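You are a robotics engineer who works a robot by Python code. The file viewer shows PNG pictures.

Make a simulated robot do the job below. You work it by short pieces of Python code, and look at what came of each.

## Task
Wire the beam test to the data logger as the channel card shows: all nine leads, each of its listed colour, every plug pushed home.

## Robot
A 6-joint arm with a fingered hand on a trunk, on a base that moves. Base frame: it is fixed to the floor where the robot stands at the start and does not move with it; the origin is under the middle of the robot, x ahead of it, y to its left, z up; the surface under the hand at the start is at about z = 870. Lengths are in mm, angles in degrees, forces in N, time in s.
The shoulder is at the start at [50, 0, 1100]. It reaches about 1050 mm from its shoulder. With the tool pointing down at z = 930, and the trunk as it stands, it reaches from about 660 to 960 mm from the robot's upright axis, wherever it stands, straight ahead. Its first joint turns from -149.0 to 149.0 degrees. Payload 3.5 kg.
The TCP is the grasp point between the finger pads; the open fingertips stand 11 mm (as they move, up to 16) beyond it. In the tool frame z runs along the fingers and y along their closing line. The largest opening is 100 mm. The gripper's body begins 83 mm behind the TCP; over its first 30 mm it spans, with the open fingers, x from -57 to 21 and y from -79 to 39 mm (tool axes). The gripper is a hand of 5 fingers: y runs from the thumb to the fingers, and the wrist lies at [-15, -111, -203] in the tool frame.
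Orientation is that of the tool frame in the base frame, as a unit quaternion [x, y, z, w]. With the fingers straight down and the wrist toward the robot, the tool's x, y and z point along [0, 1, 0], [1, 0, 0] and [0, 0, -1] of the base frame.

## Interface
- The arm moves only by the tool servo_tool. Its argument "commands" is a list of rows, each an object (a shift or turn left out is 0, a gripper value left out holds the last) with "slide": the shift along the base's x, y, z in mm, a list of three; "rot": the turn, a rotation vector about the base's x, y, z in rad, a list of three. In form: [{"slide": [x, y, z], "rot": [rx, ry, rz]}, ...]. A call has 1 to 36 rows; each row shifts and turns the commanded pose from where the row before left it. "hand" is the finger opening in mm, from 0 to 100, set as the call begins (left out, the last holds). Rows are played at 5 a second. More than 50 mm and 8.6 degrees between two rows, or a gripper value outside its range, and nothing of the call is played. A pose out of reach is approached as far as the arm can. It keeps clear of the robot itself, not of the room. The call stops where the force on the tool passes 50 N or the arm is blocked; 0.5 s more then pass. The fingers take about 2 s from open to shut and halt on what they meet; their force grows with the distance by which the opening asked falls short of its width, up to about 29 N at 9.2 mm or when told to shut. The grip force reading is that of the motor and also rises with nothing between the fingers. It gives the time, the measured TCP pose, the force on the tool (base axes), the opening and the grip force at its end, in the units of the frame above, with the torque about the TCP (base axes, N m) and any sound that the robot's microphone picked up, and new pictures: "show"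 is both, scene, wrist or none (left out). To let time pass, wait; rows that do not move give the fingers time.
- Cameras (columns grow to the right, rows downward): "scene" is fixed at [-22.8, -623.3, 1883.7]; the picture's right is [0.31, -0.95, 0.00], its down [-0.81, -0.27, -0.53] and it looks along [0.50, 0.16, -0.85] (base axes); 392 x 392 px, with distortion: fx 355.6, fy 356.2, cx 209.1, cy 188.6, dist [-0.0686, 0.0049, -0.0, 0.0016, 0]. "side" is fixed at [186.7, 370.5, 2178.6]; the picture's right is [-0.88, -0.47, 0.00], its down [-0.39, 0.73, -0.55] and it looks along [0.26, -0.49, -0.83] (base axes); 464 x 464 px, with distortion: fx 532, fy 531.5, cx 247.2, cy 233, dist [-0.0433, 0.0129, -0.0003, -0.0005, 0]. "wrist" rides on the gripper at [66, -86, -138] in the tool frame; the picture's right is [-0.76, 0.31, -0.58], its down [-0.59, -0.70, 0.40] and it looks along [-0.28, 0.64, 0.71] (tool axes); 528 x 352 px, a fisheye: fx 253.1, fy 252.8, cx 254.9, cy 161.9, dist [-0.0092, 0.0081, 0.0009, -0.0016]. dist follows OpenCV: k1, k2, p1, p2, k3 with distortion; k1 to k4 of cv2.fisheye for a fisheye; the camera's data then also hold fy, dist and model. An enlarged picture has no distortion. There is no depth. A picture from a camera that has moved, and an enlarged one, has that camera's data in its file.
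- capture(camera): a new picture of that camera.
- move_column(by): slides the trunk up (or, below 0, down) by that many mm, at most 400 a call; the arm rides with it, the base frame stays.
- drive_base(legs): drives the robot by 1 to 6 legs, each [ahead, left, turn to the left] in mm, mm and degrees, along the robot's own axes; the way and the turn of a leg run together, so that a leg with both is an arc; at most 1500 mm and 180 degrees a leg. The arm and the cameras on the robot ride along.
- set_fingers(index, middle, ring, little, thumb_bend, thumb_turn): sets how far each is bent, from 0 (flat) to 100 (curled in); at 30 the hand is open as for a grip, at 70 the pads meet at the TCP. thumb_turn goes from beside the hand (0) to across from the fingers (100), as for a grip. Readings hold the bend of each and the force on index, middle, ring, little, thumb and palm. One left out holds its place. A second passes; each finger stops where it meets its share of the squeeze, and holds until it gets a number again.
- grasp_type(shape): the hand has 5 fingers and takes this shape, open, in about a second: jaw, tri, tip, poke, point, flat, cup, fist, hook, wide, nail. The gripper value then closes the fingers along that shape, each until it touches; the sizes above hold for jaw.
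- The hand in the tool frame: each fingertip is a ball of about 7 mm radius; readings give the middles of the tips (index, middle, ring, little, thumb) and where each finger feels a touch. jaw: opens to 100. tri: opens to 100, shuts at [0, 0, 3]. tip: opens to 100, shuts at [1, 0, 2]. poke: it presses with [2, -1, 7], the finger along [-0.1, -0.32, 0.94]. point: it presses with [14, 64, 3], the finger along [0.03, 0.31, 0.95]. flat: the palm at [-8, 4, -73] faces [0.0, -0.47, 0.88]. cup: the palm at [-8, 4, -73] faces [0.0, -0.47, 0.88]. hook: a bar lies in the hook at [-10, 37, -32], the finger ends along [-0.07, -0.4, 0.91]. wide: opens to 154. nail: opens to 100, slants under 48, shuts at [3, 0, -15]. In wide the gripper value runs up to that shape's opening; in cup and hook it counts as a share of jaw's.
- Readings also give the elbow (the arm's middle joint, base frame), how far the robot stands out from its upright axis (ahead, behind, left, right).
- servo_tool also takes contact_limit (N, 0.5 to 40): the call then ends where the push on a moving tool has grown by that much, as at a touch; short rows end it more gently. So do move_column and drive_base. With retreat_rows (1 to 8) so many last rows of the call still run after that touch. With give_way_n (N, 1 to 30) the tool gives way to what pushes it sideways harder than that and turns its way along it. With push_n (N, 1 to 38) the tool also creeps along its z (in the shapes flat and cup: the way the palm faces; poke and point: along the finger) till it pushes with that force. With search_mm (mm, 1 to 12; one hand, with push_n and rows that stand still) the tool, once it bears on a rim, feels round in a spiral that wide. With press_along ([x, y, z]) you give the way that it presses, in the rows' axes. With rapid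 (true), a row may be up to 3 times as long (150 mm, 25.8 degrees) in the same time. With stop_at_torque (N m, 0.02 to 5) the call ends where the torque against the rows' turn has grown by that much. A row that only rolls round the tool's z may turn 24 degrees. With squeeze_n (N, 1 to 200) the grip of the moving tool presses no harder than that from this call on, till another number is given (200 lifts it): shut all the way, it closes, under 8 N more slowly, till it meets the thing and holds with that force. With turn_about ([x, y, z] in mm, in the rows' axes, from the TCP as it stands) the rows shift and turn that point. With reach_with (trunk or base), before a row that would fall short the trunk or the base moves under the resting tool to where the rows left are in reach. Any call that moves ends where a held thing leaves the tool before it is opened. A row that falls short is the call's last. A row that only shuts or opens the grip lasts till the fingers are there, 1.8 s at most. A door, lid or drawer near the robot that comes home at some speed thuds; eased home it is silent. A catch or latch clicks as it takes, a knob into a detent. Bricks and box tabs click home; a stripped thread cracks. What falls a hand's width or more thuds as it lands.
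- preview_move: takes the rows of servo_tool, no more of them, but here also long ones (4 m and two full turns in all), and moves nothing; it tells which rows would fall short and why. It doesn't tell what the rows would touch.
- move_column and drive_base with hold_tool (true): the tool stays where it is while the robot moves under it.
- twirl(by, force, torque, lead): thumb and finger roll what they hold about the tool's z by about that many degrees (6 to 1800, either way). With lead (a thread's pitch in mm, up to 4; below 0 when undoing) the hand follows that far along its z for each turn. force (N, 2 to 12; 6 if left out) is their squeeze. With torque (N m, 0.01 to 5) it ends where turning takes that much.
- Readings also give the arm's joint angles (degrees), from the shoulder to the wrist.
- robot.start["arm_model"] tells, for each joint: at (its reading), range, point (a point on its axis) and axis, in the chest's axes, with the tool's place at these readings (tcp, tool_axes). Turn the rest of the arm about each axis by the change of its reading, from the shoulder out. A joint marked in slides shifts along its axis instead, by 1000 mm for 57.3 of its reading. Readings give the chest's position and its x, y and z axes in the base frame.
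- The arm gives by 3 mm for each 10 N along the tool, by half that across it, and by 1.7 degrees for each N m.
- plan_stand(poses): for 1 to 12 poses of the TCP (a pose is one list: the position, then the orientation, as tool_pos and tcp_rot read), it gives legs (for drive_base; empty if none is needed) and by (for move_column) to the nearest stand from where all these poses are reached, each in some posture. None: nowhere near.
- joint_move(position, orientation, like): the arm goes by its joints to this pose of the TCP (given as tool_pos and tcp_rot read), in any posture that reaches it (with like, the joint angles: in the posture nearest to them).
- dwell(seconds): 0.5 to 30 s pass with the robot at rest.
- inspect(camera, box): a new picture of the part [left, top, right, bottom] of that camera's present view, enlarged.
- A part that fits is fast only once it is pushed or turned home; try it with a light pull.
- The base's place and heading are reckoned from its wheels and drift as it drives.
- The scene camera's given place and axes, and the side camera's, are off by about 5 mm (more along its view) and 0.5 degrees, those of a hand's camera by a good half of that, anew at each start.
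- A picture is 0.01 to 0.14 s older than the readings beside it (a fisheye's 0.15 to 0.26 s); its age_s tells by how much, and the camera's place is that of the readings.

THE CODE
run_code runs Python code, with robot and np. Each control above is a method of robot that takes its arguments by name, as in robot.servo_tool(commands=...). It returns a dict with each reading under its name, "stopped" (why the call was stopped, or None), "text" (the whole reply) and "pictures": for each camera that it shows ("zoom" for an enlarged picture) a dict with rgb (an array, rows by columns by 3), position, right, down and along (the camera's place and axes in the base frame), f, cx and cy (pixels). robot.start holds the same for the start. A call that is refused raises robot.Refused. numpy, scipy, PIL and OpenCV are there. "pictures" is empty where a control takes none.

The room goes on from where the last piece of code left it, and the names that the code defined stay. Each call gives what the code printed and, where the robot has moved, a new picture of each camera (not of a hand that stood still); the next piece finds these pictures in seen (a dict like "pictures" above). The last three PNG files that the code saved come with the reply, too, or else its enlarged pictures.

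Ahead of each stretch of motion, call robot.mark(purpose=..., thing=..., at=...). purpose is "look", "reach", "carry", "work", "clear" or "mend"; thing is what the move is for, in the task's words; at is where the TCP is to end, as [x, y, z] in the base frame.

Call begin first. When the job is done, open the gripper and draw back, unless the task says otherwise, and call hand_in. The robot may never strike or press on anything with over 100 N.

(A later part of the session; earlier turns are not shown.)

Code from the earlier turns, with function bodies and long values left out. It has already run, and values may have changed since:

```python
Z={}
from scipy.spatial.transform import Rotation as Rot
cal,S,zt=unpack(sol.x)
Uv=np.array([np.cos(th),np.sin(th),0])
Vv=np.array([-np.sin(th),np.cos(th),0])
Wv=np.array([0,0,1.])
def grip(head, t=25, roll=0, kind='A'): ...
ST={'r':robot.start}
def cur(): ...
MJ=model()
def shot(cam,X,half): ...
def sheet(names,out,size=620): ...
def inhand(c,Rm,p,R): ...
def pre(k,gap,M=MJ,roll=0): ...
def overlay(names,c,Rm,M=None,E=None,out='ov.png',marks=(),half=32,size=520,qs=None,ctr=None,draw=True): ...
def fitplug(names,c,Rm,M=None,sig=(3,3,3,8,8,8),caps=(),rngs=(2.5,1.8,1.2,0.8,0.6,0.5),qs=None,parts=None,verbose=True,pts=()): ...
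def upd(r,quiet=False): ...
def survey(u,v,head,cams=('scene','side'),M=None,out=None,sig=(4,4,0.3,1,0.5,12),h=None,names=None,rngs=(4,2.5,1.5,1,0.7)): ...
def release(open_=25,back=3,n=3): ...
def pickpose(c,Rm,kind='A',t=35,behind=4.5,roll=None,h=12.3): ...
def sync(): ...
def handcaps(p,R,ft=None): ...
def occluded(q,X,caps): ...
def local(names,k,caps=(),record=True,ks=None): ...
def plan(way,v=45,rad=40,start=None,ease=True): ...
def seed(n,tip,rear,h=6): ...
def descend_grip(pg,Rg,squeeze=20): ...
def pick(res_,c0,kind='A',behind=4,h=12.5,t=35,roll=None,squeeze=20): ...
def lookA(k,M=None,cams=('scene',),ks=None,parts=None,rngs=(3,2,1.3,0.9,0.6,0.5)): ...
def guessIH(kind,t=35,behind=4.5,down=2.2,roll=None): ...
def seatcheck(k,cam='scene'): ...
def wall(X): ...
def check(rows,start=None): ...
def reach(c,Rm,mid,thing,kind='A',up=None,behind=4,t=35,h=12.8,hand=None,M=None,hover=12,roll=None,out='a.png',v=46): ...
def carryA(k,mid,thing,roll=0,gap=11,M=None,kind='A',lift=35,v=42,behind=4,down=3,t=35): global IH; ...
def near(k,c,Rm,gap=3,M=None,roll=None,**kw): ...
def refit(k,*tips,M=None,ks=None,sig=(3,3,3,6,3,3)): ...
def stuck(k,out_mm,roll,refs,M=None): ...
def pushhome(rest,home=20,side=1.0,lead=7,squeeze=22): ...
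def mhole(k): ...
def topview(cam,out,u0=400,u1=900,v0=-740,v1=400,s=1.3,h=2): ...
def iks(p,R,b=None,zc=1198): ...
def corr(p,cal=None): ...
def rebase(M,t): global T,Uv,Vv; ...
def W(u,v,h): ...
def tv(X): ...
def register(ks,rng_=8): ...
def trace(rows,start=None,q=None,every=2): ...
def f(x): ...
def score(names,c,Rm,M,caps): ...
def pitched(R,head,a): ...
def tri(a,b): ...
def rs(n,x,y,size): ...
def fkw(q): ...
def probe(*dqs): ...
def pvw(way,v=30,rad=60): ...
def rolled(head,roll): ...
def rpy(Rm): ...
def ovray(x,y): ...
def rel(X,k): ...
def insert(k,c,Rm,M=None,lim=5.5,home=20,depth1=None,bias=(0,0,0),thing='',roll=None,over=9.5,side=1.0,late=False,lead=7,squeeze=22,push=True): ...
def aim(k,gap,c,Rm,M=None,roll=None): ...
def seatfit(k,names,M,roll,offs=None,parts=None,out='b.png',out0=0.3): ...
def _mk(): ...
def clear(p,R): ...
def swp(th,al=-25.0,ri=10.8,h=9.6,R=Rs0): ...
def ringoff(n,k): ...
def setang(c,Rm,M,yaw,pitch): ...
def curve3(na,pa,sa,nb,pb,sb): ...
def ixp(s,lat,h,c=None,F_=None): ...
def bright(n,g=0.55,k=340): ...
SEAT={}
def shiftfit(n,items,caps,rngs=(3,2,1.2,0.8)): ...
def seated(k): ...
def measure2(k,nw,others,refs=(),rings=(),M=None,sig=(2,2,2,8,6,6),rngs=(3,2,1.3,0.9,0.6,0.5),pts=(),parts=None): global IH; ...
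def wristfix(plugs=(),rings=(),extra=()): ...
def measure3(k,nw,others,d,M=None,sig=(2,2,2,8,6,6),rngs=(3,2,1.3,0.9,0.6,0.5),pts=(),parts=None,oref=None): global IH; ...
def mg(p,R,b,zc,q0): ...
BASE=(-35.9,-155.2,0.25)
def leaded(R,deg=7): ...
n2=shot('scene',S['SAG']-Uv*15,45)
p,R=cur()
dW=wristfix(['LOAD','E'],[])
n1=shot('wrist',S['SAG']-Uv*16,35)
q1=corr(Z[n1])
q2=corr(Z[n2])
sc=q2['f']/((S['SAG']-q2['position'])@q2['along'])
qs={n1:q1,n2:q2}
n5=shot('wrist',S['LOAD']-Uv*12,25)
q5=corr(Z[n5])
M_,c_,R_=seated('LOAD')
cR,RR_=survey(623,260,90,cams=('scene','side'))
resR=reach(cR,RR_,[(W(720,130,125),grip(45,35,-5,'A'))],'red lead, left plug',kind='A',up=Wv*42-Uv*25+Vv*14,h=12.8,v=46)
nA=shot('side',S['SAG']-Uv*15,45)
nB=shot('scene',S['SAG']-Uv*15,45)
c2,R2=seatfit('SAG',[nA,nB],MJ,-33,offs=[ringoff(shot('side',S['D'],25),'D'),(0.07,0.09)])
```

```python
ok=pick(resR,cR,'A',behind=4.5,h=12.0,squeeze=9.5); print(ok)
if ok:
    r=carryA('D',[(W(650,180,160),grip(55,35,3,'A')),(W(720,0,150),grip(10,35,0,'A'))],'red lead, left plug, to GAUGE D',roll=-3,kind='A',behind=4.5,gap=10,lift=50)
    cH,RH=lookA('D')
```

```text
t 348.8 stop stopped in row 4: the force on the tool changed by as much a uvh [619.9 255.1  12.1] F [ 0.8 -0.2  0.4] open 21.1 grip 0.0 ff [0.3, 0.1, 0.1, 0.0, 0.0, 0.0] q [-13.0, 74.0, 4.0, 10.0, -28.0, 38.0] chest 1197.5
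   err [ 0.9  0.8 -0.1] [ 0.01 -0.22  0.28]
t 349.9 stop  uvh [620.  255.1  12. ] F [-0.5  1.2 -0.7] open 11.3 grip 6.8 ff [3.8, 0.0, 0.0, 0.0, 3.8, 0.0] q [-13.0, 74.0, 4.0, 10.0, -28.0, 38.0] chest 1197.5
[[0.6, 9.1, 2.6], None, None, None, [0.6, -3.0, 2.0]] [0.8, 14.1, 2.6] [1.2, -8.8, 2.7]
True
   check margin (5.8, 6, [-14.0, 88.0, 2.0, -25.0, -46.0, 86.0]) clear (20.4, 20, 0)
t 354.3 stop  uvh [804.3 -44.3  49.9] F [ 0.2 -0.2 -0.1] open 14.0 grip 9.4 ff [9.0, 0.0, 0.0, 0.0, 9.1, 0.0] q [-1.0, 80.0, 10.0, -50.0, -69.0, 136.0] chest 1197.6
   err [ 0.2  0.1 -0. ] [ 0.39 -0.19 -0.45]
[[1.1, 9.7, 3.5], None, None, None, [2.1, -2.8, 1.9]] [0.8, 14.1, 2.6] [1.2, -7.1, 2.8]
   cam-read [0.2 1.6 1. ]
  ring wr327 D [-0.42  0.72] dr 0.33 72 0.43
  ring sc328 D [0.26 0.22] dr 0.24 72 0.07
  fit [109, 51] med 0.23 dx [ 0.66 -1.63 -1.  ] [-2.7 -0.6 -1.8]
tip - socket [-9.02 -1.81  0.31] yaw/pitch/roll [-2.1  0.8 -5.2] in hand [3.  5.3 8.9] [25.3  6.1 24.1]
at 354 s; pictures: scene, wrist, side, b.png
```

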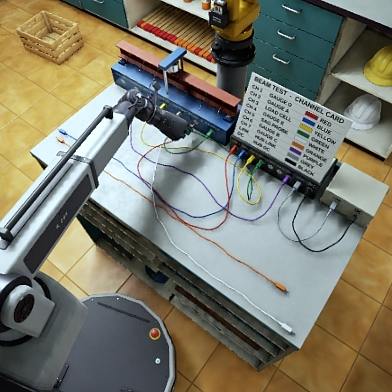

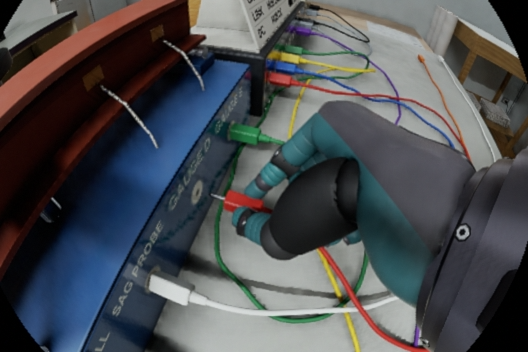

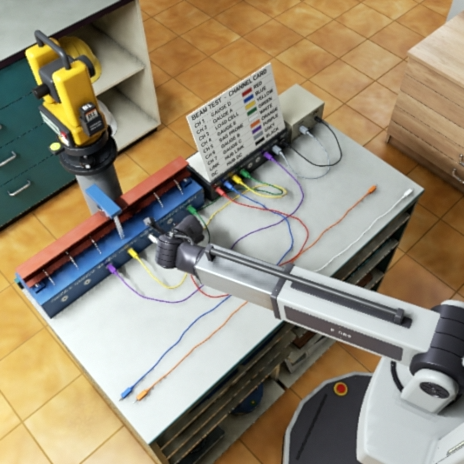

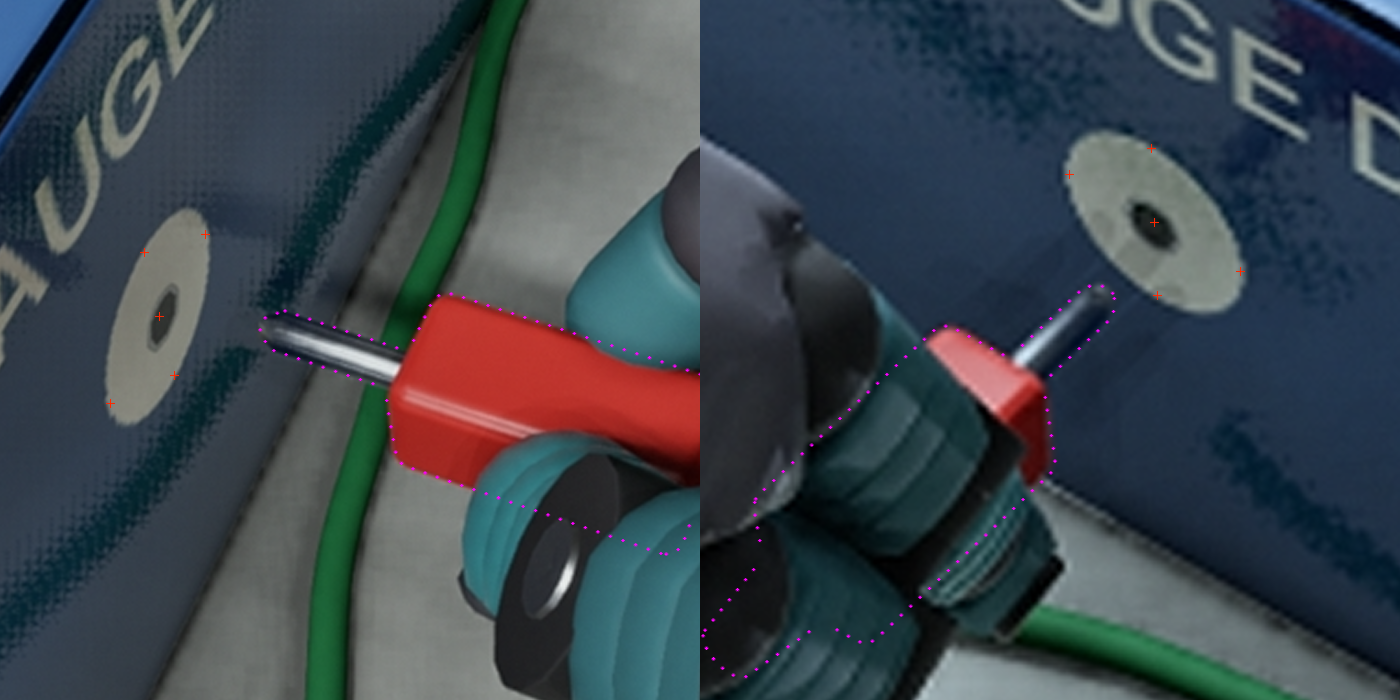

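```python
r=insert('D',cH,RH,thing='red plug, push into GAUGE D',side=2.0,over=10.5,lim=6,lead=6)
print(r.get('touch')); mhole('D'); n1,n2=seatcheck('D')
```

```text
t 356.1 stop  uvh [818.4 -43.5  49.6] F [-2.8  0.3  0.1] open 8.3 grip 9.9 ff [9.2, 0.1, 0.0, 0.0, 8.8, 0.0] q [0.0, 80.0, 11.0, -49.0, -68.0, 133.0] chest 1197.6
[0.3, 14.6, 1.9] [1.2, -7.1, 2.8]
t 358.1 stop  uvh [831.2 -41.3  51. ] F [-19.    0.5   1.5] open 7.5 grip 22.0 ff [21.9, 0.0, 0.0, 0.0, 23.0, 0.0] q [-0.0, 80.0, 13.0, -49.0, -74.0, 137.0] chest 1198.0
  >> heard: snap
[0.3, 14.6, 1.9] [-2.6, -4.6, 0.7] [0.02, 0.0, -0.13]
[[0.5, 11.0, 3.1], None, None, None, [-2.1, -1.0, 1.8]]
   F [-19.    0.5   1.5] M at hole [ 25. -70. -30.]
   cam-read [0.1 0.  0.8]
at 358 s; pictures: scene, wrist, side, a.png
```

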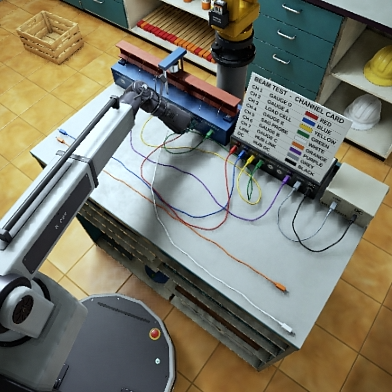

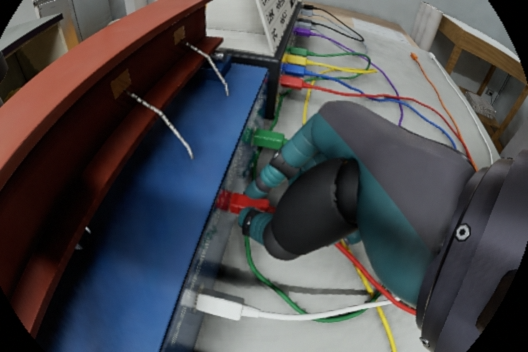

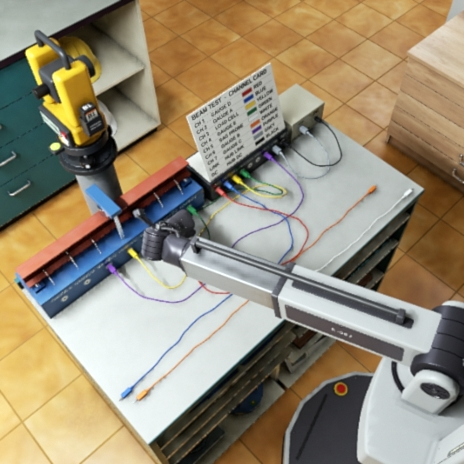

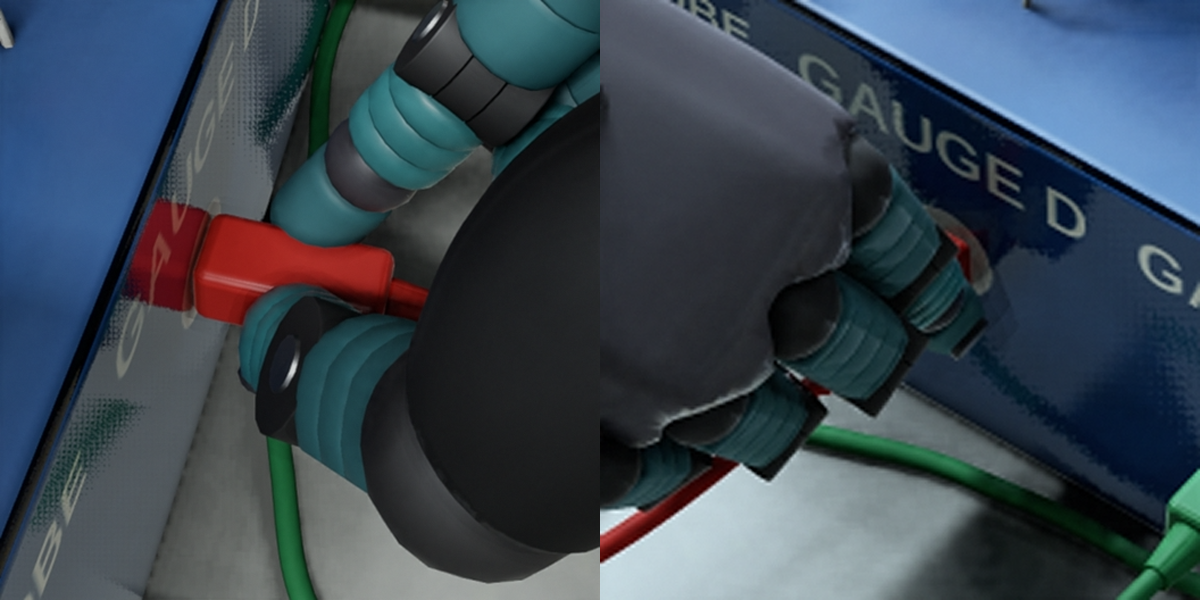

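```python
r=release(22,back=6); SEAT['D']=(MJ,-5); sync()
print(tv(cur()[0]).round(1), r['force'])
sv={}
for nm,(u,v,h) in dict(blueL=(547,343,90),orL=(516,320,90),orR=(529,-596,-90),whR=(441,-665,-90)).items():
    try:
        sv[nm]=survey(u,v,h,out=nm+'.png')
    except Exception as e: print(nm,e)
topview('side','t1.png',380,900,-740,400,1.2)
from PIL import Image
ims=[Image.open(n+'.png') for n in sv]
w=max(i.width for i in ims); H=sum(i.height for i in ims)
o=Image.new('RGB',(w*2,H//2))
for i,im in enumerate(ims): o.paste(im,((i%2)*w,(i//2)*im.height))
o.save('a.png')
topview('side','t1.png',380,900,-740,400,1.2)
topview('scene','t2.png',380,900,-740,400,1.2)
```

```text
t 359.3 stop  uvh [833.2 -43.2  49.7] F [ 0.2 -0.3 -0.4] open 25.1 grip 0.0 ff [0.0, 0.0, 0.1, 0.0, 0.0, 0.0] q [-0.0, 80.0, 12.0, -49.0, -73.0, 137.0] chest 1198.4
   cam-read [ 0.6  0.7 -0.4]
[833.8 -42.5  49.3] [0.1, -0.4, -0.4]
  fit [167, 205] med 0.17 dx [ 2.47 -0.1  -0.21] [-2.5 -0.3  4.3]
plug [547.1 345.5   5.8] [94.3  0.2 -2.5]
  fit [163, 210] med 0.3 dx [ 1.78  0.06 -0.32] [-2.1 -0.2  0.7]
plug [515.9 321.8   5.7] [90.7  0.1 -2.1]
  fit [204, 161] med 0.19 dx [-2.21 -0.88 -0.28] [ 2.5 -0.2  0.8]
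plug [ 528.1 -593.8    5.7] [-89.2   0.2   2.5]
  fit [202, 157] med 0.24 dx [-1.43  0.4  -0.04] [ 2.1 -0.3 -0.9]
plug [ 441.4 -663.6    6. ] [-90.9   0.2   2.1]
at 359 s; pictures: scene, wrist, side, a.png, t1.png, t2.png
```

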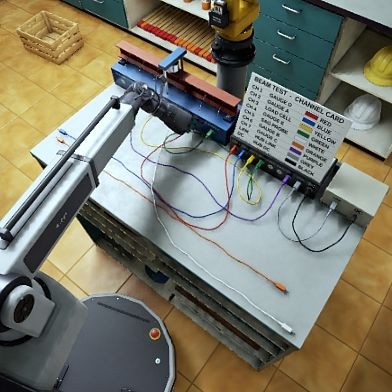

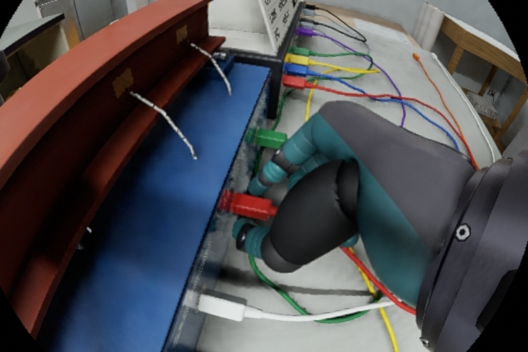

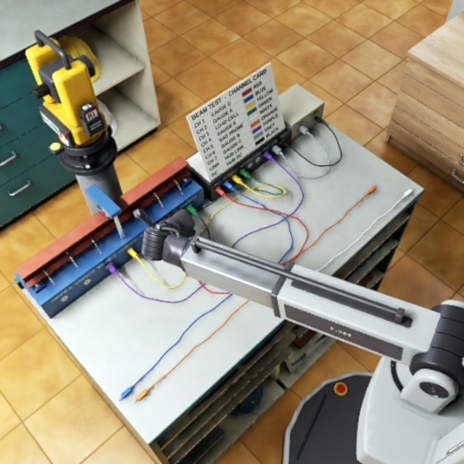

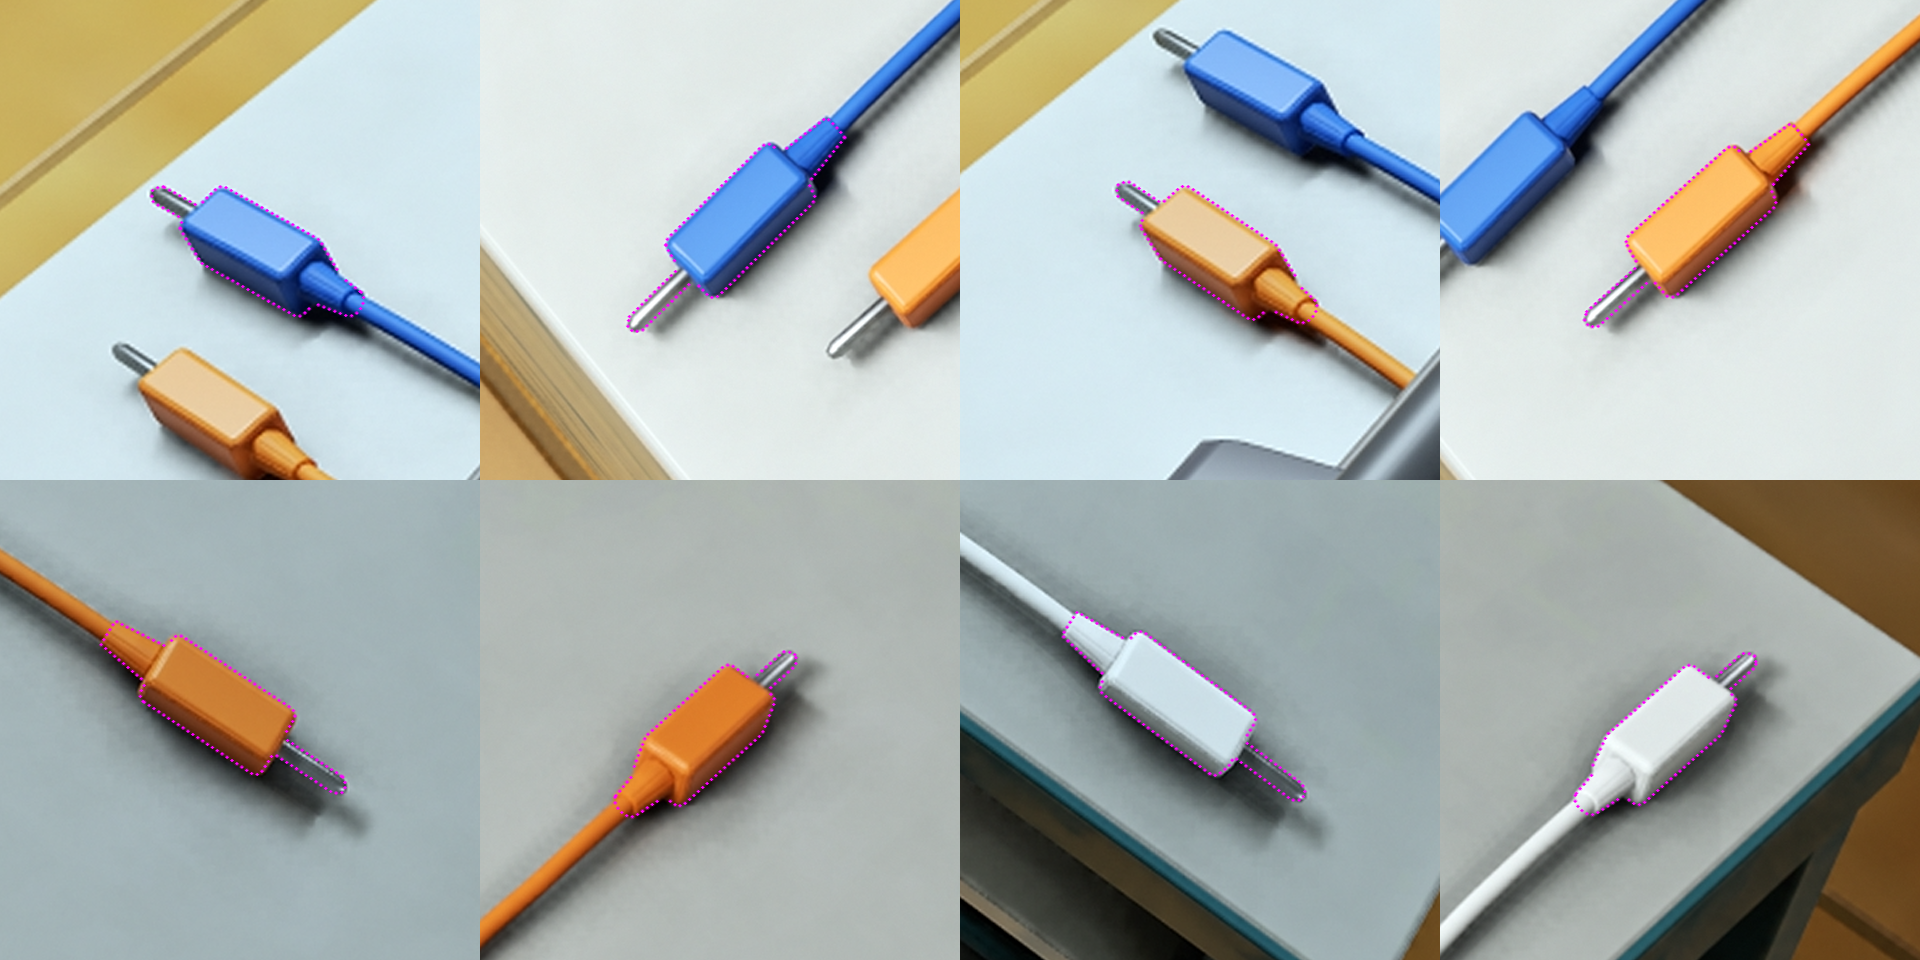

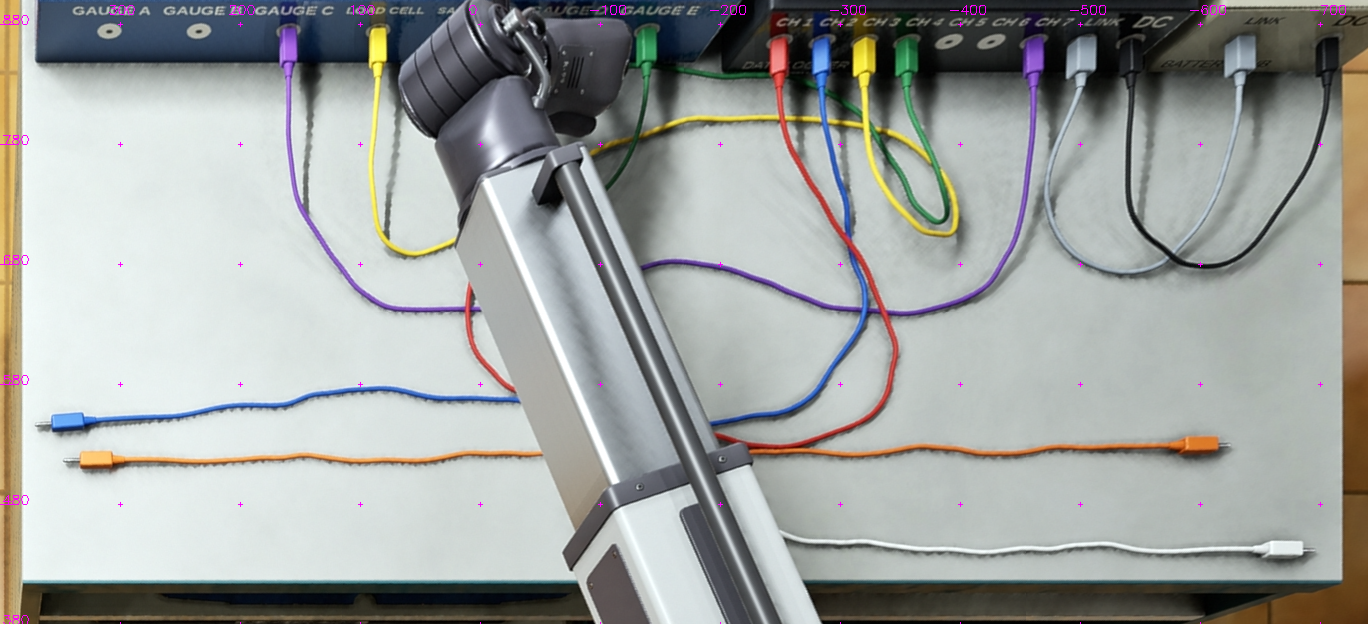

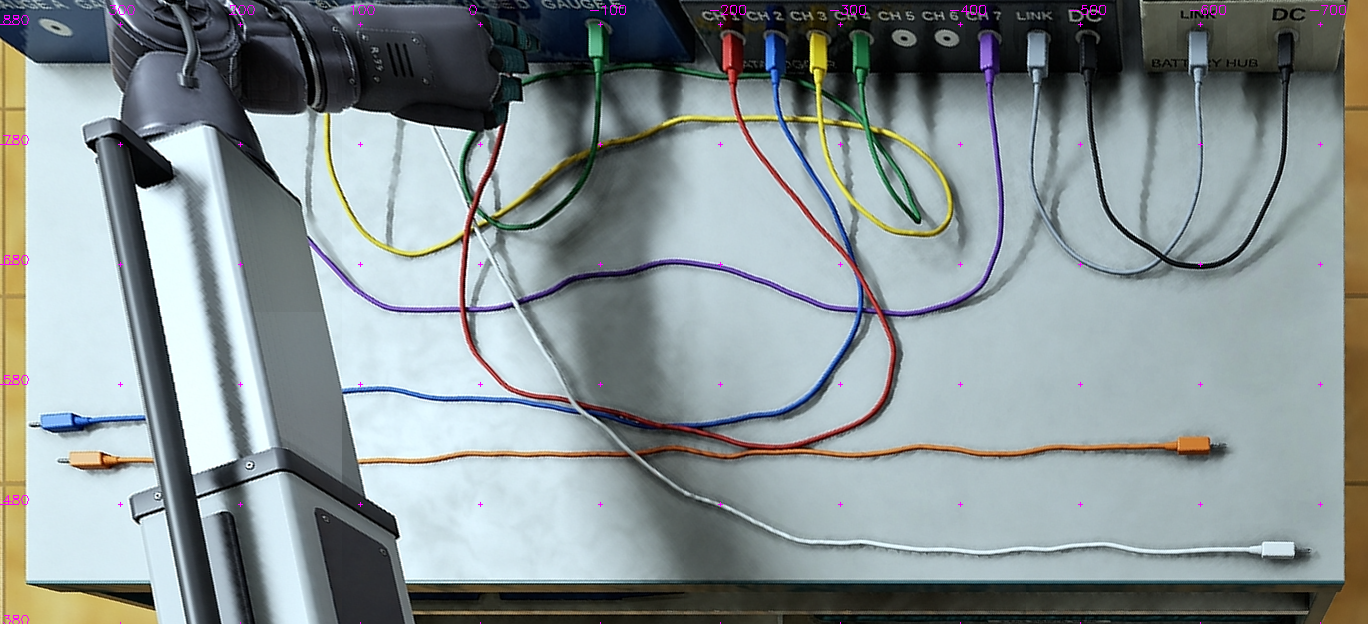

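```python
def segd(a,b,X):
    d=b-a; s=np.clip(((X-a)@d)/max(d@d,1e-9),0,1); return np.linalg.norm(X-a-np.outer(s,d),axis=1)
def plugpts(c,Rm,M=MJ):
    xs=np.linspace(-M['L']/2,M['L']/2,14); P_=[[x,y,z] for x in xs for y in np.linspace(-5.5,5.5,5) for z in np.linspace(-5.5,5.5,5)]
    P_+=[[x,y,z] for x in np.linspace(M['L']/2,M['tip'],8) for y,z in((2,0),(-2,0),(0,2))]
    P_+=[[x,y,z] for x in np.linspace(-M['L']/2-14,-M['L']/2,8) for y,z in((3,0),(-3,0),(0,3))]
    return c+np.array(P_)@Rm.T
def handclear(p,R,X,ft=None):
    return [round(float(segd(a,b,X).min()-r_),1) for a,b,r_ in handcaps(p,R,ft)]
print(ST['r']['fingertips'],MJ)
cB,RB=sv['blueL']; cO,RO=sv['orL']
for roll in (3,10,15):
  for beh in (4,2):
    pg,Rg=pickpose(cB,RB,'A',behind=beh,h=12.5,roll=roll)
    print(roll,beh,handclear(pg,Rg,plugpts(cO,RO)),handclear(pg,Rg,plugpts(cB,RB))[:5])
p,R=cur()
pg,Rg=pickpose(cB,RB,'A',behind=4,h=12.5,roll=6)
mid=[(W(740,40,150),grip(20,35,3)),(W(600,290,120),grip(75,35,5))]
way=[(p+Wv*50-Uv*10,R)]+mid+[(pg+[0,0,57],Rg),(pg+[0,0,12],Rg)]
rows=plan(way,46,50); check(rows); trace(rows); pvw(way)
```

```text
11.45,  -6.  ,   4.41],
       [ 12.98,  -4.68,   4.36],
       [ 12.26,  -5.78,   4.29],
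       [ 12.11,   5.86,  -4.36],
       [ 12.96,   4.84,  -4.44],
       [ 11.28,   5.98,  -4.49],
       [ 12.55,   5.57,  -4.56],
       [ 12.98,   4.32,  -4.64],
       [ 11.8 ,   5.96,  -4.69],
       [ 12.83,   5.14,  -4.76],
       [ 12.26,   5.73,  -4.89],
       [ 12.92,   4.64,  -4.96],
       [ 11.48,   5.91,  -5.01],
       [ 12.59,   5.35,  -5.09],
       [ 11.94,   5.74,  -5.21],
       [ 12.71,   4.9 ,  -5.29],
       [ 12.26,   5.42,  -5.41],
       [ 12.63,   4.46,  -5.49],
       [ 11.63,   5.58,  -5.54],
       [ 12.37,   5.01,  -5.61],
       [ 11.89,   5.25,  -5.74],
       [ 12.21,   4.63,  -5.81],
       [ 11.44,   5.12,  -5.86],
       [ 11.81,   4.79,  -5.94],
       [ 11.38,   4.65,  -5.99],
       [ 11.57,   4.32,   5.99],
       [ 11.91,   4.62,   5.94],
       [ 11.39,   5.06,   5.89],
       [ 11.98,   5.05,   5.81],
       [ 12.35,   4.44,   5.74],
       [ 11.64,   5.41,   5.69],
       [ 12.38,   4.98,   5.61],
       [ 12.05,   5.49,   5.49],
       [ 12.68,   4.68,   5.41],
       [ 11.42,   5.72,   5.36],
       [ 12.46,   5.34,   5.29],
       [ 11.88,   5.79,   5.16],
       [ 12.79,   4.99,   5.09],
       [ 12.35,   5.65,   4.96],
       [ 12.95,   4.52,   4.89],
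       [ 11.6 ,   5.96,   4.84],
       [ 12.73,   5.31,   4.76],
       [ 12.11,   5.86,   4.64],
       [ 12.96,   4.84,   4.56],
       [ 11.28,   5.98,   4.51],
       [ 12.55,   5.57,   4.44],
       [ 12.98,   4.32,   4.36],
       [ 11.8 ,   5.96,   4.31]]), array([[13.  ,  1.75,  0.  ],
       [13.  ,  1.72,  0.34],
       [13.  ,  1.62,  0.67],
       [13.  ,  1.46,  0.97],
       [13.  ,  1.24,  1.24],
       [13.  ,  0.97,  1.46],
       [13.  ,  0.67,  1.62],
       [13.  ,  0.34,  1.72],
       [13.  ,  0.  ,  1.75],
       [13.  , -0.34,  1.72],
       [13.  , -0.67,  1.62],
       [13.  , -0.97,  1.46],
       [13.  , -1.24,  1.24],
       [13.  , -1.46,  0.97],
       [13.  , -1.62,  0.67],
       [13.  , -1.72,  0.34],
       [13.  , -1.75,  0.  ],
       [13.  , -1.72, -0.34],
       [13.  , -1.62, -0.67],
       [13.  , -1.46, -0.97],
       [13.  , -1.24, -1.24],
       [13.  , -0.97, -1.46],
       [13.  , -0.67, -1.62],
       [13.  , -0.34, -1.72],
       [13.  , -0.  , -1.75],
       [13.  ,  0.34, -1.72],
       [13.  ,  0.67, -1.62],
       [13.  ,  0.97, -1.46],
       [13.  ,  1.24, -1.24],
       [13.  ,  1.46, -0.97],
       [13.  ,  1.62, -0.67],
       [13.  ,  1.72, -0.34],
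       [25.7 ,  1.75,  0.  ],
       [25.7 ,  1.72,  0.34],
       [25.7 ,  1.62,  0.67],
       [25.7 ,  1.46,  0.97],
       [25.7 ,  1.24,  1.24],
       [25.7 ,  0.97,  1.46],
       [25.7 ,  0.67,  1.62],
       [25.7 ,  0.34,  1.72],
       [25.7 ,  0.  ,  1.75],
       [25.7 , -0.34,  1.72],
       [25.7 , -0.67,  1.62],
       [25.7 , -0.97,  1.46],
       [25.7 , -1.24,  1.24],
       [25.7 , -1.46,  0.97],
       [25.7 , -1.62,  0.67],
       [25.7 , -1.72,  0.34],
       [25.7 , -1.75,  0.  ],
       [25.7 , -1.72, -0.34],
       [25.7 , -1.62, -0.67],
       [25.7 , -1.46, -0.97],
       [25.7 , -1.24, -1.24],
       [25.7 , -0.97, -1.46],
       [25.7 , -0.67, -1.62],
       [25.7 , -0.34, -1.72],
       [25.7 , -0.  , -1.75],
       [25.7 ,  0.34, -1.72],
       [25.7 ,  0.67, -1.62],
       [25.7 ,  0.97, -1.46],
       [25.7 ,  1.24, -1.24],
       [25.7 ,  1.46, -0.97],
       [25.7 ,  1.62, -0.67],
       [25.7 ,  1.72, -0.34],
       [27.  ,  0.79,  0.  ],
       [27.  ,  0.77,  0.15],
       [27.  ,  0.73,  0.3 ],
       [27.  ,  0.65,  0.44],
       [27.  ,  0.56,  0.56],
       [27.  ,  0.44,  0.65],
       [27.  ,  0.3 ,  0.73],
       [27.  ,  0.15,  0.77],
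       [27.  ,  0.  ,  0.79],
       [27.  , -0.15,  0.77],
       [27.  , -0.3 ,  0.73],
       [27.  , -0.44,  0.65],
       [27.  , -0.56,  0.56],
       [27.  , -0.65,  0.44],
       [27.  , -0.73,  0.3 ],
       [27.  , -0.77,  0.15],
       [27.  , -0.79,  0.  ],
       [27.  , -0.77, -0.15],
       [27.  , -0.73, -0.3 ],
       [27.  , -0.65, -0.44],
       [27.  , -0.56, -0.56],
       [27.  , -0.44, -0.65],
       [27.  , -0.3 , -0.73],
       [27.  , -0.15, -0.77],
       [27.  , -0.  , -0.79],
       [27.  ,  0.15, -0.77],
       [27.  ,  0.3 , -0.73],
       [27.  ,  0.44, -0.65],
       [27.  ,  0.56, -0.56],
       [27.  ,  0.65, -0.44],
       [27.  ,  0.73, -0.3 ],
       [27.  ,  0.77, -0.15]]), array([[-13.  ,   3.9 ,   0.  ],
       [-13.  ,   3.83,   0.76],
       [-13.  ,   3.6 ,   1.49],
       [-13.  ,   3.24,   2.17],
       [-13.  ,   2.76,   2.76],
       [-13.  ,   2.17,   3.24],
       [-13.  ,   1.49,   3.6 ],
       [-13.  ,   0.76,   3.83],
       [-13.  ,   0.  ,   3.9 ],
       [-13.  ,  -0.76,   3.83],
       [-13.  ,  -1.49,   3.6 ],
       [-13.  ,  -2.17,   3.24],
       [-13.  ,  -2.76,   2.76],
       [-13.  ,  -3.24,   2.17],
       [-13.  ,  -3.6 ,   1.49],
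       [-13.  ,  -3.83,   0.76],
       [-13.  ,  -3.9 ,   0.  ],
       [-13.  ,  -3.83,  -0.76],
       [-13.  ,  -3.6 ,  -1.49],
       [-13.  ,  -3.24,  -2.17],
       [-13.  ,  -2.76,  -2.76],
       [-13.  ,  -2.17,  -3.24],
       [-13.  ,  -1.49,  -3.6 ],
       [-13.  ,  -0.76,  -3.83],
       [-13.  ,  -0.  ,  -3.9 ],
       [-13.  ,   0.76,  -3.83],
       [-13.  ,   1.49,  -3.6 ],
       [-13.  ,   2.17,  -3.24],
       [-13.  ,   2.76,  -2.76],
       [-13.  ,   3.24,  -2.17],
       [-13.  ,   3.6 ,  -1.49],
       [-13.  ,   3.83,  -0.76],
       [-23.5 ,   2.6 ,   0.  ],
       [-23.5 ,   2.55,   0.51],
       [-23.5 ,   2.4 ,   0.99],
       [-23.5 ,   2.16,   1.44],
       [-23.5 ,   1.84,   1.84],
       [-23.5 ,   1.44,   2.16],
       [-23.5 ,   0.99,   2.4 ],
       [-23.5 ,   0.51,   2.55],
       [-23.5 ,   0.  ,   2.6 ],
       [-23.5 ,  -0.51,   2.55],
       [-23.5 ,  -0.99,   2.4 ],
       [-23.5 ,  -1.44,   2.16],
       [-23.5 ,  -1.84,   1.84],
       [-23.5 ,  -2.16,   1.44],
       [-23.5 ,  -2.4 ,   0.99],
       [-23.5 ,  -2.55,   0.51],
       [-23.5 ,  -2.6 ,   0.  ],
       [-23.5 ,  -2.55,  -0.51],
       [-23.5 ,  -2.4 ,  -0.99],
       [-23.5 ,  -2.16,  -1.44],
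       [-23.5 ,  -1.84,  -1.84],
       [-23.5 ,  -1.44,  -2.16],
       [-23.5 ,  -0.99,  -2.4 ],
       [-23.5 ,  -0.51,  -2.55],
       [-23.5 ,  -0.  ,  -2.6 ],
       [-23.5 ,   0.51,  -2.55],
       [-23.5 ,   0.99,  -2.4 ],
       [-23.5 ,   1.44,  -2.16],
       [-23.5 ,   1.84,  -1.84],
       [-23.5 ,   2.16,  -1.44],
       [-23.5 ,   2.4 ,  -0.99],
       [-23.5 ,   2.55,  -0.51]])], 'tip': 27.0, 'L': 26, 'W': 12, 'H': 12, 'pl': 14}
3 4 [39.8, 46.0, 54.5, -3.5, 0.6, 2.1, 26.0, 61.4, 75.4, 52.5, 43.7, 60.7] [7.6, 14.5, 29.2, 5.8, 19.4]
3 2 [40.0, 46.0, 54.4, -2.8, 0.6, 2.1, 26.0, 60.4, 75.1, 52.4, 42.9, 59.8] [7.6, 14.5, 28.9, 5.8, 19.4]
10 4 [39.1, 46.4, 56.0, -1.0, 4.5, 6.0, 30.5, 62.8, 78.2, 53.8, 44.6, 63.5] [6.9, 14.5, 28.8, 5.8, 19.7]
10 2 [39.4, 46.4, 55.9, -0.2, 4.5, 6.0, 30.5, 61.9, 77.9, 53.7, 43.8, 62.6] [6.9, 14.5, 28.5, 5.8, 19.7]
15 4 [38.5, 46.6, 56.9, 0.8, 7.2, 8.7, 33.4, 63.7, 80.0, 54.7, 45.2, 65.3] [6.3, 14.5, 28.6, 5.9, 19.9]
15 2 [38.7, 46.6, 56.8, 1.5, 7.2, 8.7, 33.4, 62.8, 79.7, 54.6, 44.4, 64.4] [6.3, 14.5, 28.2, 5.9, 19.9]
   check margin (8.8, 10, [-18.0, 86.0, 3.0, -24.0, -46.0, 88.0]) clear (16.6, 1, 0)
0 [832. -43.  61.] [-0.4, 81.1, 12.3, -49.2, -73.2, 136.1] 23.4
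2 [808. -27. 107.] [-1.9, 84.7, 10.4, -47.9, -74.0, 131.9] 29.9
4 [756.  26. 139.] [-5.3, 87.4, 6.4, -43.6, -66.4, 121.3] 22.3
6 [714.  87. 144.] [-9.2, 87.9, 4.1, -38.7, -59.3, 111.5] 14.2
8 [673. 159. 136.] [-13.6, 87.1, 2.9, -32.6, -52.1, 100.8] 10.0
10 [633. 231. 127.] [-17.7, 86.2, 2.5, -24.0, -45.9, 87.6] 8.8
12 [597. 289. 113.] [-20.3, 84.8, 2.8, -12.0, -40.8, 70.6] 9.6
14 [557. 329.  76.] [-21.9, 80.9, 3.2, 3.1, -36.5, 49.9] 11.1
16 [547. 339.  37.] [-22.7, 76.9, 3.6, 5.6, -32.6, 46.7] 12.7
18 [547. 339.  24.] [-22.7, 75.6, 3.8, 5.8, -31.4, 46.5] 13.3
   preview: every row is in reach
at 359 s; pictures: scene, wrist, side
```

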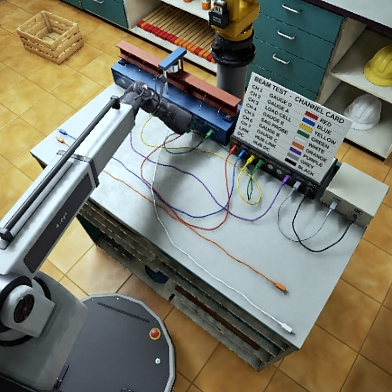

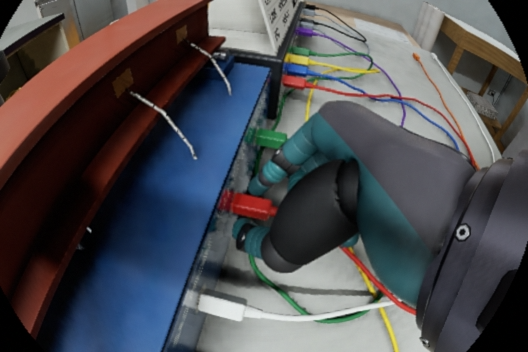

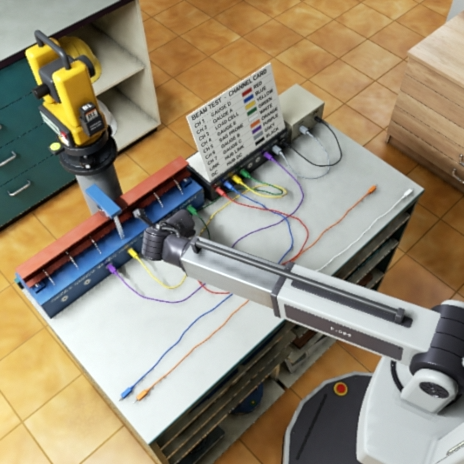

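```python
p,R=cur(); cD=S['D']-Uv*13.5
for dz in (0,10,20): print(handclear(p+Wv*dz-Uv*dz*0.2,R,plugpts(cD,rolled(0,-5)))[:6])
hc=handclear(p,R,plugpts(cD,rolled(0,-5)))
hand=18 if min(hc[0],hc[3])>3.0 else None
print(hand)
res=reach(cB,RB,mid,'blue lead, loose plug',kind='A',hand=hand,roll=8,h=13,hover=14)
n1=shot('scene',S['D']-Uv*14,50); n2=shot('side',S['D']-Uv*14,50)
seatfit('D',[n1,n2],MJ,-5)
print(ST['r']['fingertips'][0],ST['r']['fingertips'][4])
```

```text
[3.8, 9.8, 23.7, 9.6, 22.6, 24.1]
[4.9, 14.7, 32.6, 10.9, 26.2, 27.7]
[10.6, 22.2, 42.0, 16.5, 31.9, 33.4]
18
   check margin (8.8, 10, [-18.0, 86.0, 3.0, -24.0, -46.0, 88.0]) clear (16.6, 1, 0)
t 363.6 stop  uvh [546.2 339.8  27.7] F [-0.7 -0.5 -0.1] open 21.6 grip 0.0 ff [0.0, 0.1, 0.0, 0.0, 0.0, 0.0] q [-22.0, 76.0, 4.0, 7.0, -34.0, 47.0] chest 1198.6
   err [-0.9  0.9  0.7] [-0.26 -0.17 -0.22]
   cam-read [ 0.4  0.4 -0.1]
  fit [117] med 0.26 dx [-1.66  1.97 -0.  ] [-0.7 -0.  -0.2]
plug [545.3 343.7   6. ] [94.1  0.  -0.7]
  fit [135, 136] med 0.28 dx [ 0.01 -0.05 -0.5 ] [ 2.2 -0.7  0.1]
D gap 0.29 [-13.29  -0.09  -0.49] [ 0.2  0.7 -2.8]
[0.1, 16.1, 3.5] [-0.2, -17.1, 3.4]
at 364 s; pictures: scene, wrist, side, a.png, b.png
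```

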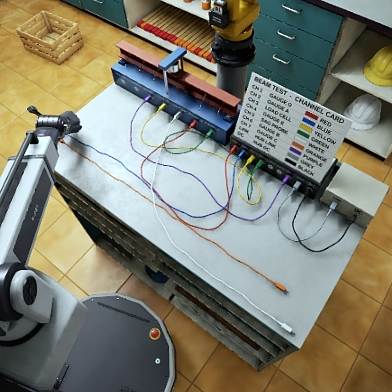

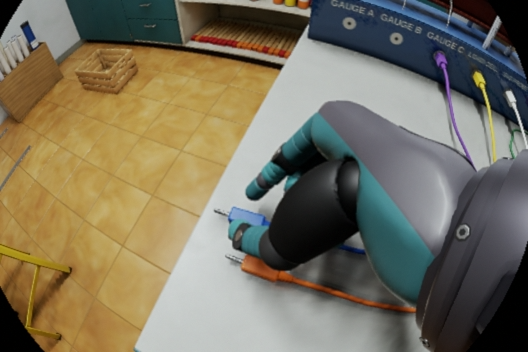

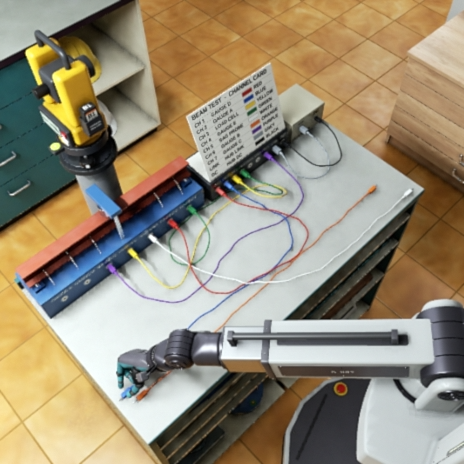

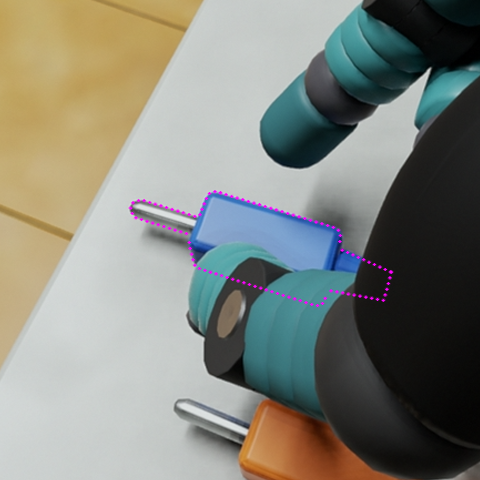

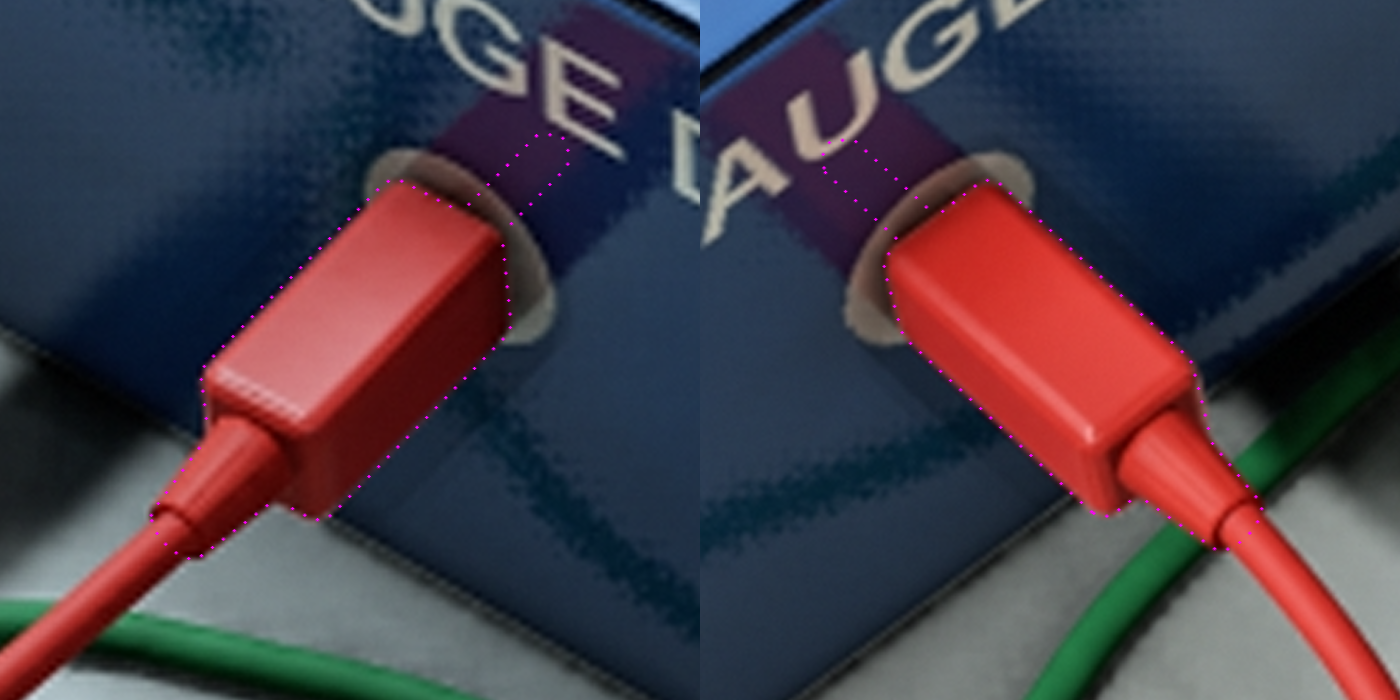

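```python
pg,Rg=pickpose(cB,RB,'A',behind=4,h=12.8,roll=7)
print(handclear(pg,Rg,plugpts(cO,RO))[3:6],handclear(pg,Rg,plugpts(cB,RB))[:5])
sh=Uv*0.7
ok=pick((res[0]+sh,res[1]),cB+sh,'A',behind=4,h=12.8,roll=7,squeeze=9.5); print(ok)
sync(); n1=shot('wrist',cB,45)
```

```text
[-1.7, 1.7, 3.2] [2.6, 10.6, 29.2, 3.8, 17.4]
t 364.8 stop  uvh [548.3 337.   11.4] F [-0.1 -0.1  0.2] open 21.6 grip 0.0 ff [0.4, 0.1, 0.1, 0.0, 0.1, 0.1] q [-22.0, 75.0, 4.0, 7.0, -31.0, 46.0] chest 1198.6
   err [ 1.7 -0.7 -1.4] [ 0.19 -0.16  0.1 ]
t 365.9 stop  uvh [548.3 337.1  11.5] F [ 0.7  0.7 -0.4] open 8.9 grip 8.8 ff [4.9, 0.0, 0.1, 0.1, 5.0, 0.0] q [-22.0, 75.0, 4.0, 7.0, -31.0, 46.0] chest 1198.5
[[1.3, 9.2, 3.1], None, None, None, [1.4, -3.2, 2.3]] [0.4, 13.9, 2.9] [1.3, -8.9, 2.9]
True
   cam-read [-2.2  0.2  2.6]
at 366 s; pictures: scene, wrist, side, 1314_zoom.png
```

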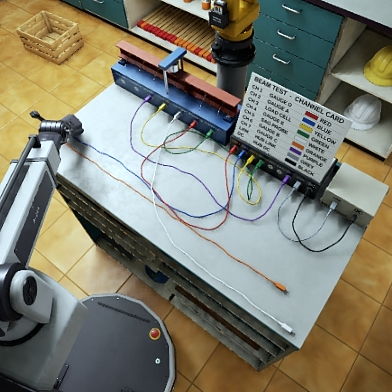

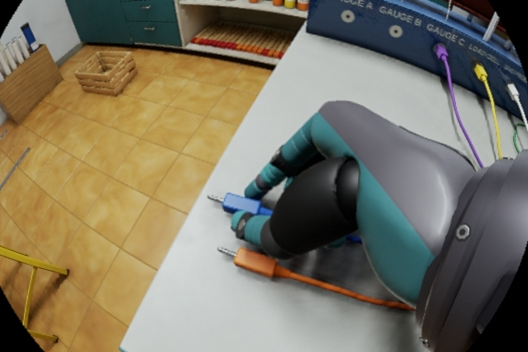

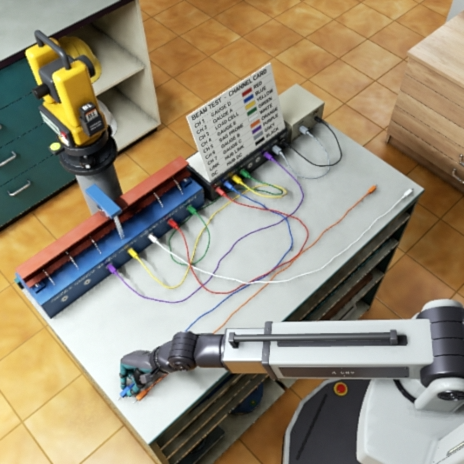

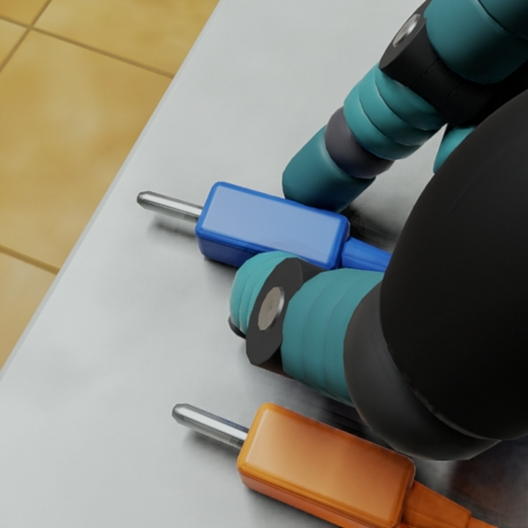

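```python
p,R=cur(); IH=guessIH('A',t=35,behind=4,down=3)
q0=np.array(ST['r']['joint angles'],float)
for roll in (0,10,20,30,35,40,45,50):
    pe,Re=pre('A',11,roll=roll)
    ph=pe+Uv*33; Rh=Rot.from_rotvec(np.cross(Uv,Re[:,1])/np.linalg.norm(np.cross(Uv,Re[:,1]))*np.radians(6)).as_matrix()@Re
    qq=q0.copy(); 
    way=[(p+[0,0,35],R),(W(660,330,110),grip(45,35,roll*0.6)),(pe-Uv*20+[0,0,10],Re),(pe,Re),(ph,Rh)]
    print(roll); m=check(plan(way,42,50))
    for zc in (1198,1150,1100):
        print('   ',zc,np.round(mg(ph,Rh,BASE,zc,np.array(iks(ph,Rh)[0][1]) if False else q0)[0],1),end='')
    print()
```

```text
0
   check margin (-13.8, 19, [-23.0, 83.0, 23.0, -46.0, -91.0, 153.0]) clear (21.8, 19, 4)
    1198 -13.8    1150 -12.8    1100 -12.3
10
   check margin (-9.4, 19, [-21.0, 84.0, 22.0, -39.0, -85.0, 154.0]) clear (21.8, 19, 4)
    1198 -9.3    1150 -8.5    1100 -8.3
20
   check margin (-4.9, 19, [-20.0, 84.0, 20.0, -31.0, -79.0, 156.0]) clear (21.8, 19, 4)
    1198 -4.9    1150 -4.2    1100 -4.1
30
   check margin (-0.6, 20, [-18.0, 85.0, 19.0, -24.0, -73.0, 156.0]) clear (21.8, 20, 4)
    1198 -0.6    1150 0.1    1100 0.1
35
   check margin (1.5, 20, [-17.0, 84.0, 19.0, -19.0, -70.0, 155.0]) clear (21.8, 20, 4)
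    1198 1.5    1150 2.2    1100 2.2
40
   check margin (3.5, 20, [-16.0, 84.0, 18.0, -15.0, -66.0, 155.0]) clear (21.8, 20, 4)
    1198 3.5    1150 4.2    1100 4.2
45
   check margin (5.4, 20, [-14.0, 84.0, 17.0, -11.0, -63.0, 154.0]) clear (21.8, 20, 4)
    1198 5.4    1150 6.1    1100 6.2
50
   check margin (7.2, 21, [-13.0, 84.0, 17.0, -6.0, -60.0, 153.0]) clear (21.8, 21, 4)
    1198 7.2    1150 7.9    1100 8.1
at 366 s; pictures: none, as the robot has not moved
```

```python
mid=[(W(640,325,120),grip(50,35,22))]
pe,Re=pre('A',11,roll=38)
p,R=cur()
if pvw([(p+[0,0,45],R)]+mid+[(pe-Uv*20+[0,0,10],Re),(pe,Re),(pe+Uv*33,Re)]):
    r=carryA('A',mid,'blue lead, plug to GAUGE A',roll=38,lift=45)
    cH,RH=lookA('A',cams=('side','scene'))
```

```text
preview: every row is in reach
   check margin (6.5, 20, [-16.0, 84.0, 17.0, -18.0, -63.0, 152.0]) clear (23.5, 20, 4)
t 370.4 stop  uvh [803.6 312.3  48.4] F [ 0.4 -0.7 -0.1] open 14.0 grip 9.6 ff [8.1, 0.0, 0.0, 0.1, 8.0, 0.1] q [-17.0, 83.0, 16.0, -19.0, -63.0, 154.0] chest 1197.4
   err [ 0.2 -0.1 -2.4] [-0.06 -0.05 -0.57]
[[0.0, 9.4, 3.3], None, None, None, [0.7, -2.3, 2.6]] [0.4, 13.9, 2.9] [0.0, -8.0, 1.7]
   cam-read [-0.6  1.3  0.5]
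  ring wr343 A [0.98 0.31] dr 0.26 72 0.52
  ring si344 A [0.18 0.07] dr 0.27 72 0.77
  ring sc345 A [0.23 0.17] dr 0.26 72 0.76
  fit [107, 31, 82] med 0.35 dx [ 2.46 -0.08 -2.02] [-0.5  3.9  3.9]
tip - socket [-9.88  4.38 -3.99] yaw/pitch/roll [ 5.1 -0.7 37.6] in hand [ 2.6  3.3 10.1] [23.5  1.6 27.1]
at 373 s; pictures: scene, wrist, side, b.png
```

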